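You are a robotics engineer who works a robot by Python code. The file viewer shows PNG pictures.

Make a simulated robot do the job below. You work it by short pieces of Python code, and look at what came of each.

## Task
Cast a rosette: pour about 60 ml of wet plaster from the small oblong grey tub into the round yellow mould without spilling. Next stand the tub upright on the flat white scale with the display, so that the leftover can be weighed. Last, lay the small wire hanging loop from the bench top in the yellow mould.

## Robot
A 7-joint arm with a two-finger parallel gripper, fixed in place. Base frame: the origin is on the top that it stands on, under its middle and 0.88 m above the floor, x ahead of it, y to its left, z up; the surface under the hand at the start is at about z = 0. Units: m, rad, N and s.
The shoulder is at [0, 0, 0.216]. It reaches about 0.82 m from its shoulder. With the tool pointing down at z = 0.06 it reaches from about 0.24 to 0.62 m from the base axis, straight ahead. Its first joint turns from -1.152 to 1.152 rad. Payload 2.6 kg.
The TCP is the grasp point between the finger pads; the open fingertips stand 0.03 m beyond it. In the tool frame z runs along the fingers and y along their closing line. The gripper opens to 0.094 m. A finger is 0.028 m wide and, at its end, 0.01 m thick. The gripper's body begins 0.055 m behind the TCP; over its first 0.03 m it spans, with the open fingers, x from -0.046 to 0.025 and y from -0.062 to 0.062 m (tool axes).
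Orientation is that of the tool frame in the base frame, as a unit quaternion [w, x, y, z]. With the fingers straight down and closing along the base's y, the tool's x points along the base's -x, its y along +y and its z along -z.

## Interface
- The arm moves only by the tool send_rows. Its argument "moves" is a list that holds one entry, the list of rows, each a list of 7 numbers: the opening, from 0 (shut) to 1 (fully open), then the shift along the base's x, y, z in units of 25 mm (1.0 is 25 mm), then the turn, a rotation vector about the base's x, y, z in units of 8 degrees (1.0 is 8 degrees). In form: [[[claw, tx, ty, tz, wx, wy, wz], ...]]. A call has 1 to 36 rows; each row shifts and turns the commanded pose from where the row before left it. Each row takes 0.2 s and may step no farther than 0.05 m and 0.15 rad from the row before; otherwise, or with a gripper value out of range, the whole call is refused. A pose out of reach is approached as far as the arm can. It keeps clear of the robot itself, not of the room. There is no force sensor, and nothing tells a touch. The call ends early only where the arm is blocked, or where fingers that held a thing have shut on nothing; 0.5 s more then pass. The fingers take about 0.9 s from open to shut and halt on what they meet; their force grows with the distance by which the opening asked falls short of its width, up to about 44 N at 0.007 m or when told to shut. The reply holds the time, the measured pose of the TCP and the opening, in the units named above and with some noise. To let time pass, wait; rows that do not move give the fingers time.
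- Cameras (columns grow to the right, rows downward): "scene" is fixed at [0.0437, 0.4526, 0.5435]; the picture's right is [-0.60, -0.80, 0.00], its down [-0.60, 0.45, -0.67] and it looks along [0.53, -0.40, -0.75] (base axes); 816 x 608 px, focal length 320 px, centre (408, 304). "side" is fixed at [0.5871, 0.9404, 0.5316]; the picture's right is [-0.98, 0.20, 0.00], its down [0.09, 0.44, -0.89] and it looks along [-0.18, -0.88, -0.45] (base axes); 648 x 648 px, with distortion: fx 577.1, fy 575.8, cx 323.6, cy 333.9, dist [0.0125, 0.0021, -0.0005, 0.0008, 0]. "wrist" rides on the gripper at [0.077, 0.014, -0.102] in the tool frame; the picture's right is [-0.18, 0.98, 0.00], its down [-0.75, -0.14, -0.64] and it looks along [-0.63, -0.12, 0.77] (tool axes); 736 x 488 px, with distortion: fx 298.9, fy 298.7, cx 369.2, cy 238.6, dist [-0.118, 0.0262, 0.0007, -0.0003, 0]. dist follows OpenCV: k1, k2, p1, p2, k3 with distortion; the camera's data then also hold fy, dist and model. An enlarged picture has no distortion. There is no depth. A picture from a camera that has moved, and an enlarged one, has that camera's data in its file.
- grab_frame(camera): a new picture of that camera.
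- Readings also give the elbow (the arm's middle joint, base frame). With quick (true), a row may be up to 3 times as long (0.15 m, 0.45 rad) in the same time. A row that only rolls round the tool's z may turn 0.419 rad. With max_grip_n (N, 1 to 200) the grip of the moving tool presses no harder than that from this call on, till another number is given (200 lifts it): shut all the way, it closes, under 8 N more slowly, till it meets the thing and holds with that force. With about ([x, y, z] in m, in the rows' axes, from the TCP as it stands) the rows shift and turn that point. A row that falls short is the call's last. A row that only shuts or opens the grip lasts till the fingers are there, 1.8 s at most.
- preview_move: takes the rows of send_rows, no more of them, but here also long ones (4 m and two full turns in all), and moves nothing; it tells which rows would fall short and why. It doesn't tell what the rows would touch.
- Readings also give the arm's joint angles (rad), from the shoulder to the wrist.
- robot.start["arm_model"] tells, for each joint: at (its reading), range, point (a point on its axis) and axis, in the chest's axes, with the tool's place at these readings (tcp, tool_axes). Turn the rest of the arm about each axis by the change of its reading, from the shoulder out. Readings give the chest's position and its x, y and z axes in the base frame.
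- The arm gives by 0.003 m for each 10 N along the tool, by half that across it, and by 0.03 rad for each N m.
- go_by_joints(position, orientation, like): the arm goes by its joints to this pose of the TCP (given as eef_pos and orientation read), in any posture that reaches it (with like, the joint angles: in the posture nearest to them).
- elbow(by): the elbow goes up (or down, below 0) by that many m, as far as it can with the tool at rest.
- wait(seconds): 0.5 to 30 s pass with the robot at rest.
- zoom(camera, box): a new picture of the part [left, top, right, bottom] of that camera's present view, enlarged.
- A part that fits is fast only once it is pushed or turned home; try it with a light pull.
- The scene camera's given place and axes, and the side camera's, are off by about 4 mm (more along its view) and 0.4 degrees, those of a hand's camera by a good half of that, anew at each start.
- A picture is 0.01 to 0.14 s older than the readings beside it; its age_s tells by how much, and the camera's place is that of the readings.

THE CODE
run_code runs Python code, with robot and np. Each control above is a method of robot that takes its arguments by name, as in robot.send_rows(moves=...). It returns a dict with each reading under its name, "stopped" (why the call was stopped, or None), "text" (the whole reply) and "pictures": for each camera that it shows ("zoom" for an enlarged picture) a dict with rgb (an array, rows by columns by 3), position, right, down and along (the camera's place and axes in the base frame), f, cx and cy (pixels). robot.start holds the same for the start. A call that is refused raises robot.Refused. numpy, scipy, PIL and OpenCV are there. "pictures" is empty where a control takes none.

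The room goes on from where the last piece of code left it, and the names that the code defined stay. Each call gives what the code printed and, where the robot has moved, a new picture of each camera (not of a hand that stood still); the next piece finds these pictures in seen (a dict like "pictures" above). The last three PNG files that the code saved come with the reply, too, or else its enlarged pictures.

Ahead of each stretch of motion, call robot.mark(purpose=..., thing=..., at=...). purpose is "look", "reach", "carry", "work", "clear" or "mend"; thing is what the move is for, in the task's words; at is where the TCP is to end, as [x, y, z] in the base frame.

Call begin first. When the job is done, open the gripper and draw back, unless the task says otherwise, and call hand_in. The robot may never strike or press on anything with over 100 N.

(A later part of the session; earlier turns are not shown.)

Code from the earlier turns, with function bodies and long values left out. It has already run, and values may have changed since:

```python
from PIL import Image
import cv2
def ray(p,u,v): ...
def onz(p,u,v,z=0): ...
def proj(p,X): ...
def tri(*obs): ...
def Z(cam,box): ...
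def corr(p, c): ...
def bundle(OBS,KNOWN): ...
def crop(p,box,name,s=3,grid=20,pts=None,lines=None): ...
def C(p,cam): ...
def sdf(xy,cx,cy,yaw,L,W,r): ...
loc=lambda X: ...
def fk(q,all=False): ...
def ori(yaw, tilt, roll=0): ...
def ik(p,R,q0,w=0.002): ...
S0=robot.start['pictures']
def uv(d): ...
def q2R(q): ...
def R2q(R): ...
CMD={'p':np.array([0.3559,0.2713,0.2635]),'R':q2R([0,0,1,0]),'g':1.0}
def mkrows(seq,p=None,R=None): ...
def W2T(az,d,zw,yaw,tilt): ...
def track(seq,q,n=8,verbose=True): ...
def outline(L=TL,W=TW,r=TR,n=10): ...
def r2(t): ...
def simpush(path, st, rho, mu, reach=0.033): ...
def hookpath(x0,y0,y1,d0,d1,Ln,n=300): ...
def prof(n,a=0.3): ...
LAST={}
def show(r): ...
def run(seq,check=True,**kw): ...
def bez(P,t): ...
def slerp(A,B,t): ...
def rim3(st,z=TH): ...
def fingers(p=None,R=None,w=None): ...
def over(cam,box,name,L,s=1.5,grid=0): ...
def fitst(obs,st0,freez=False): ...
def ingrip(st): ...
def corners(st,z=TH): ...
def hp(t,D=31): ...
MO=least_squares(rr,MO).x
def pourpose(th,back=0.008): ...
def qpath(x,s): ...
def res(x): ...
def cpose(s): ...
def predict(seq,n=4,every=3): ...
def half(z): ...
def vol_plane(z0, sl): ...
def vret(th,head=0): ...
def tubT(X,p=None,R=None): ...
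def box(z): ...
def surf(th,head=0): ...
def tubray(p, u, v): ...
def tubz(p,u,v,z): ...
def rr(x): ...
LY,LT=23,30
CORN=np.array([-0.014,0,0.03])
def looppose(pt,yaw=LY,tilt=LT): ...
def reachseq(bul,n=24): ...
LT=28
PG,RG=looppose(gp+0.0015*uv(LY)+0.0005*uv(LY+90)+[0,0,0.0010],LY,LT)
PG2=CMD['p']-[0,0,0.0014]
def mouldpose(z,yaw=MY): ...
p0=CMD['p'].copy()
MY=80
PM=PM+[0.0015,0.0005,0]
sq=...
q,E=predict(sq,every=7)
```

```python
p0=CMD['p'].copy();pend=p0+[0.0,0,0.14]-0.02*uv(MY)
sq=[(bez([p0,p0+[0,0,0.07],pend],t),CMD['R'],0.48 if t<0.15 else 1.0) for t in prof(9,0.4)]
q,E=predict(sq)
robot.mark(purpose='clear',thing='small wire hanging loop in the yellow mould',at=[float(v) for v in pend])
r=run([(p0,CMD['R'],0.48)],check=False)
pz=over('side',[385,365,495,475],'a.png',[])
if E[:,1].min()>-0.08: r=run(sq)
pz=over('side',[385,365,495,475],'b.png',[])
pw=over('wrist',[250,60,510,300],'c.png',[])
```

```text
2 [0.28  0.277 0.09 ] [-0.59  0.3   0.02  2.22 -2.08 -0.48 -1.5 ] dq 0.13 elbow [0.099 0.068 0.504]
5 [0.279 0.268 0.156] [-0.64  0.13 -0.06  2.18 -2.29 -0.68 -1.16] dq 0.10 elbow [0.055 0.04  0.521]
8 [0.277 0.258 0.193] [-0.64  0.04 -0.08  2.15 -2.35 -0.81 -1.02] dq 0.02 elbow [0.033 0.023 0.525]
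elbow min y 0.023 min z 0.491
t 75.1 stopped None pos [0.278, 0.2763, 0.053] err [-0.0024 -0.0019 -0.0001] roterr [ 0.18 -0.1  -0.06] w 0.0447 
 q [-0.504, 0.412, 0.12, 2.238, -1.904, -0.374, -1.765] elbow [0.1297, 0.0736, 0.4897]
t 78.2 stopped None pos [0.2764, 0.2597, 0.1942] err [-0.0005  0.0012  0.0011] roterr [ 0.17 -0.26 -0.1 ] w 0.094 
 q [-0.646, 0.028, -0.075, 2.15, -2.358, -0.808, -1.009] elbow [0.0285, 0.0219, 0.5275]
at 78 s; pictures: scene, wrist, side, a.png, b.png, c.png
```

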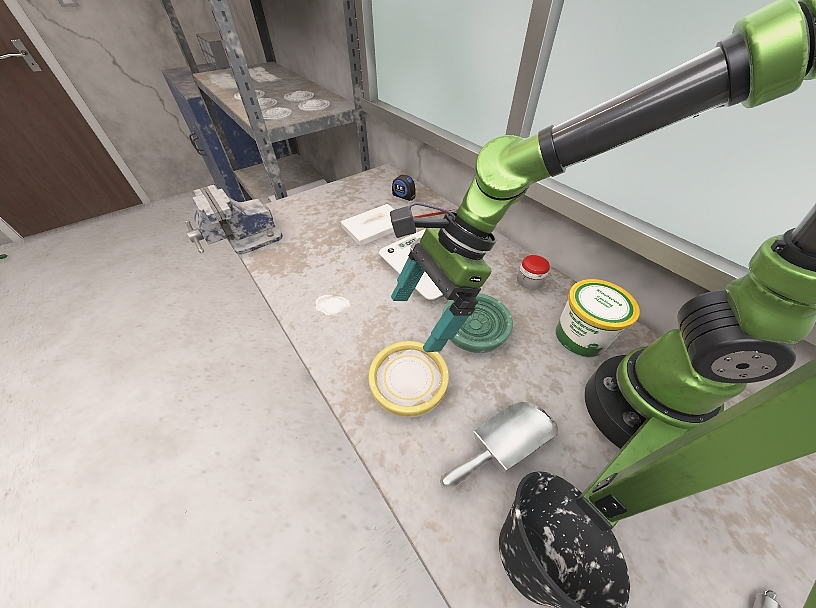

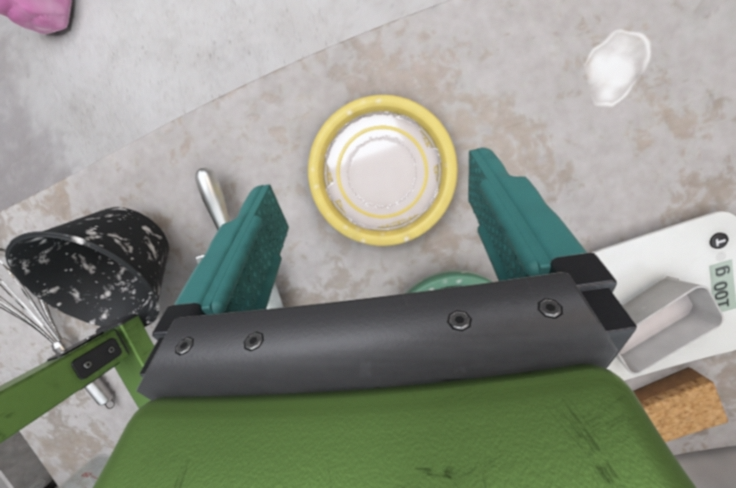

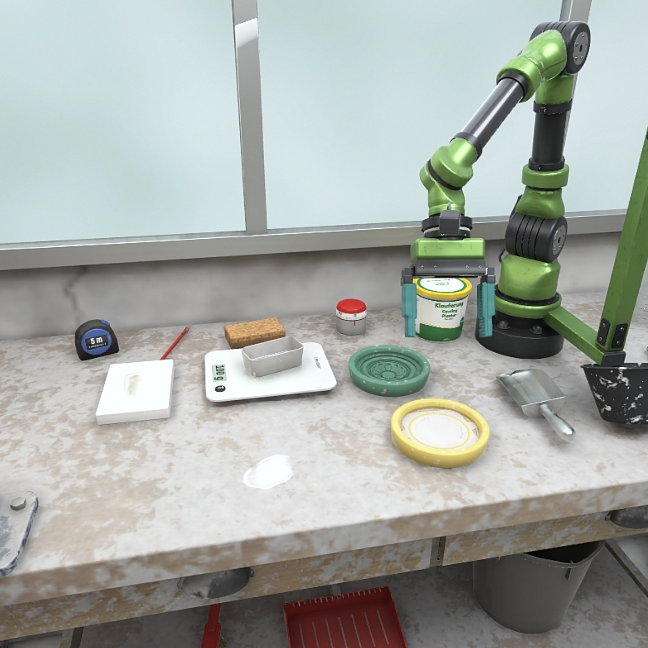

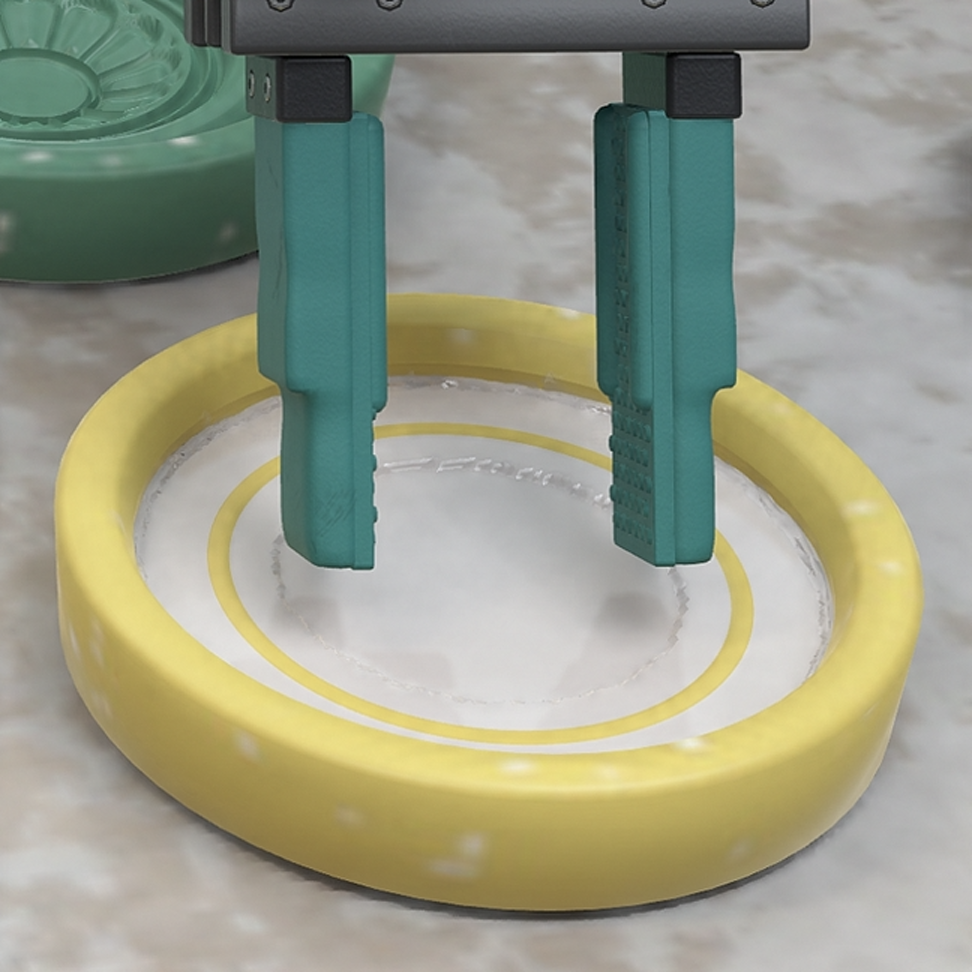

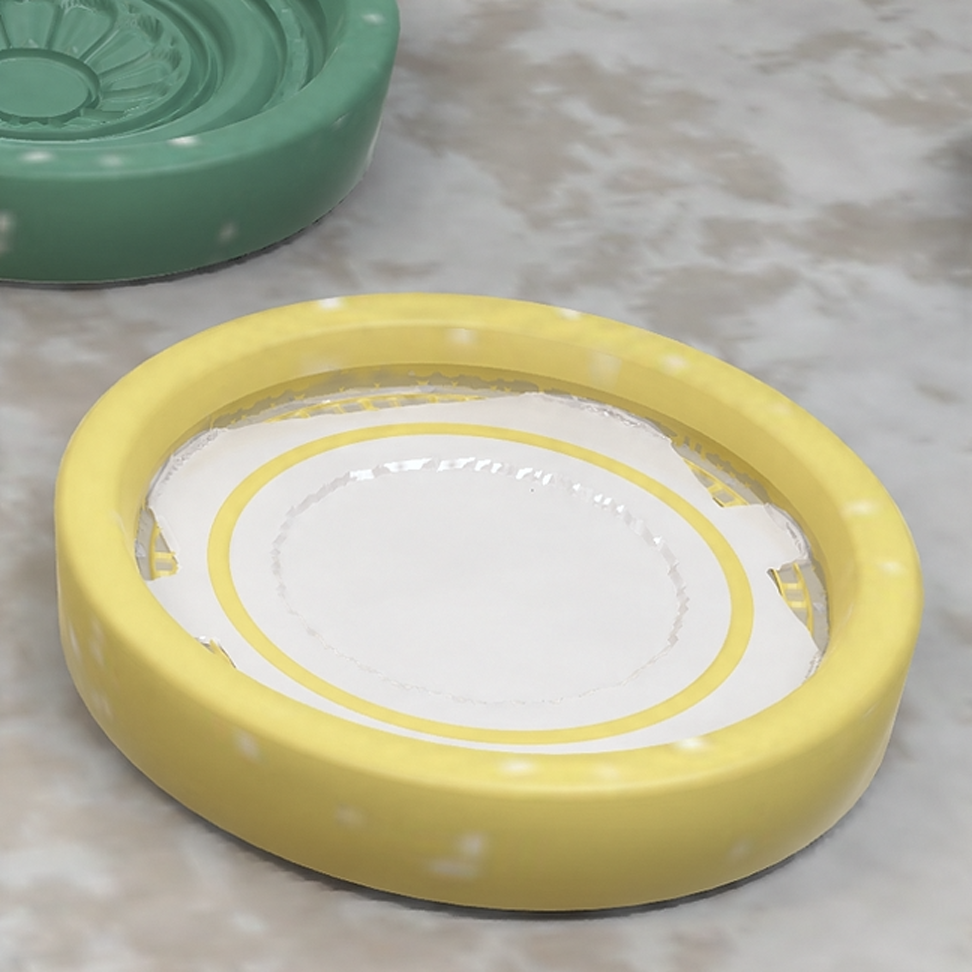

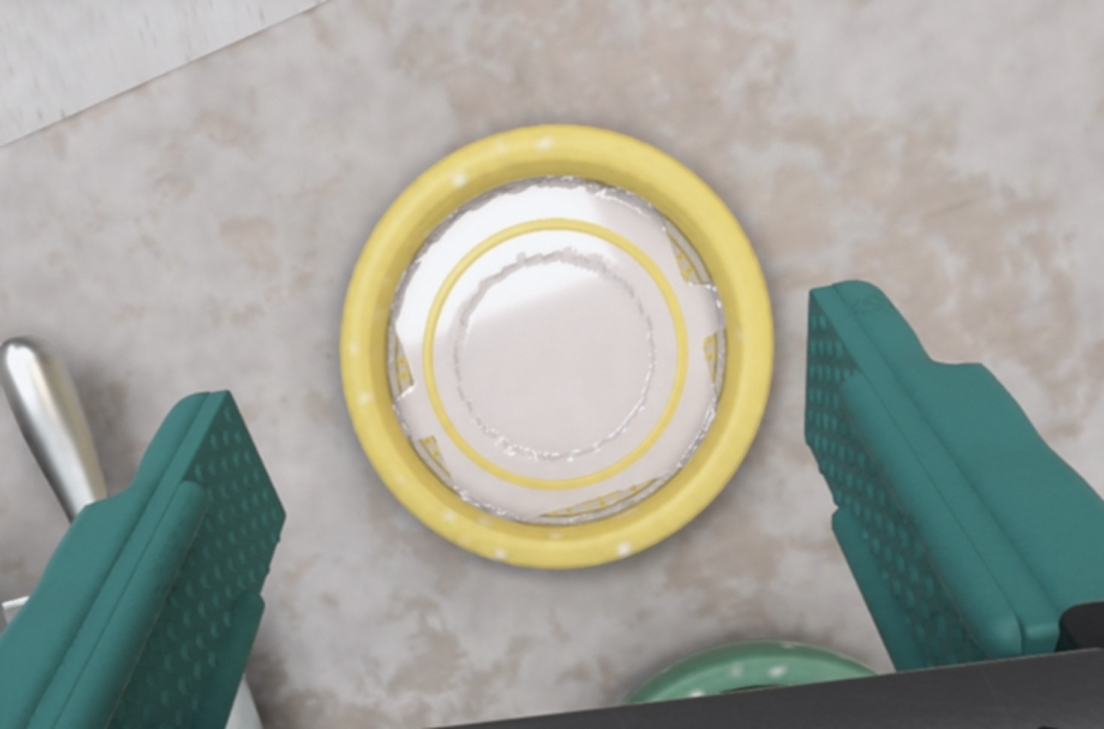

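```python
a_=np.array(S0['side']['rgb'])[260:600];b_=np.array(robot.grab_frame(camera='side')['pictures']['side']['rgb'])[260:600]
Image.fromarray(cv2.resize(np.vstack([a_,b_]).astype(np.uint8),None,fx=1.8,fy=1.8,interpolation=cv2.INTER_CUBIC)).save('a.png')
pz=over('side',[195,300,345,450],'b.png',[],s=1.2)
pc=over('scene',[310,280,520,440],'c.png',[],s=1.2)
```

```text
at 78 s; pictures: a.png, b.png, c.png
```

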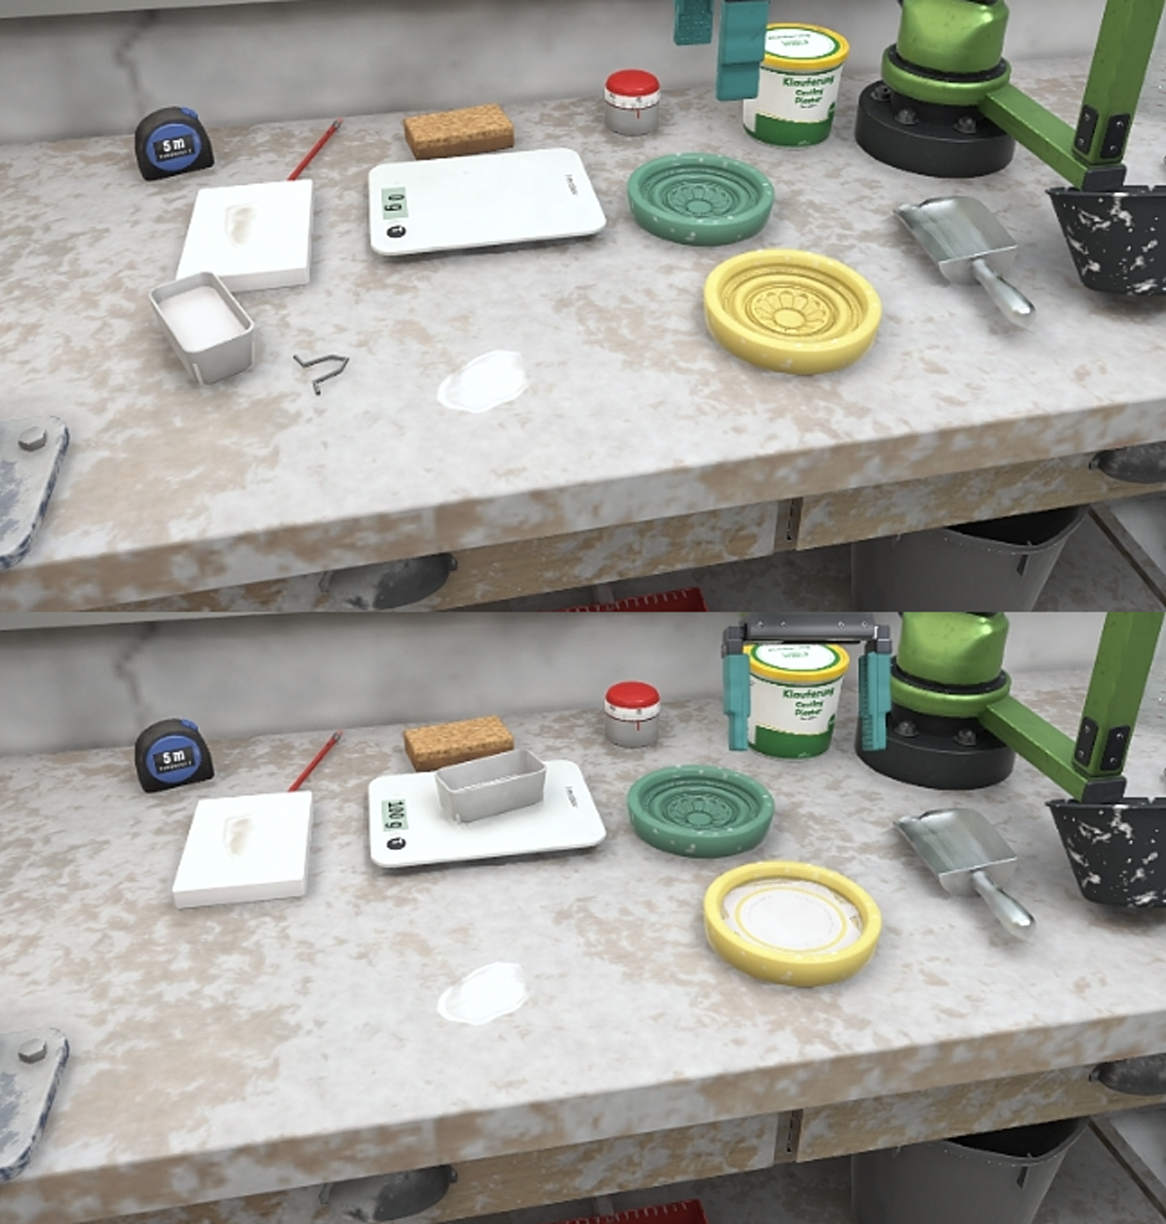

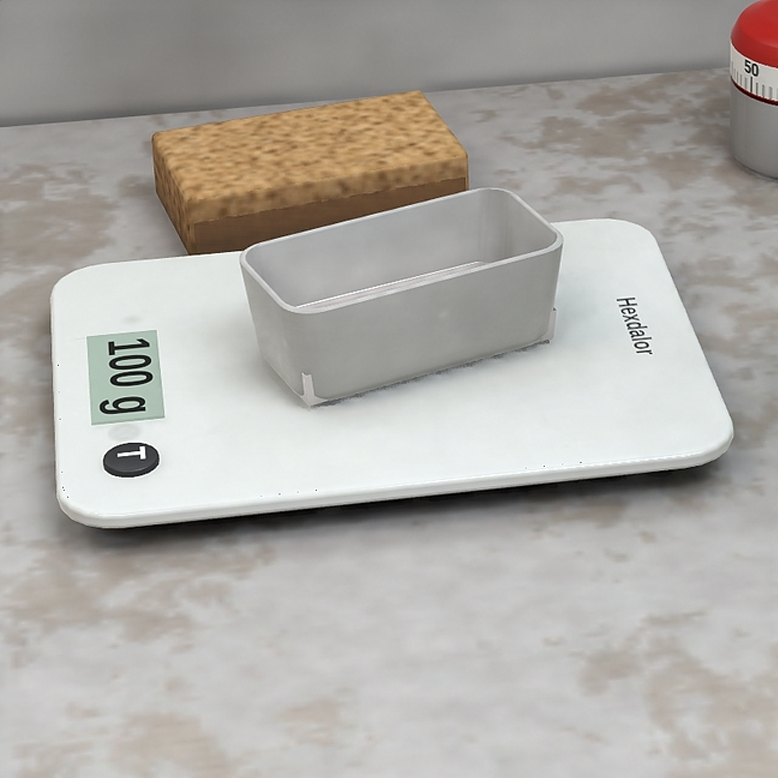

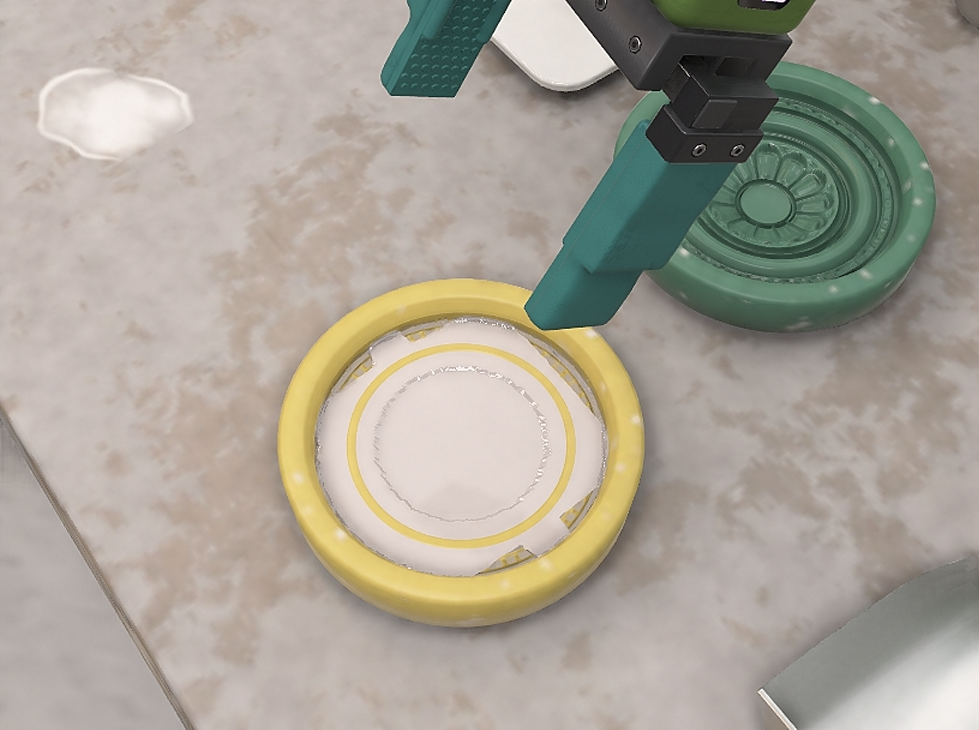

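Request:
hand_in()

```text
Handed in.
```

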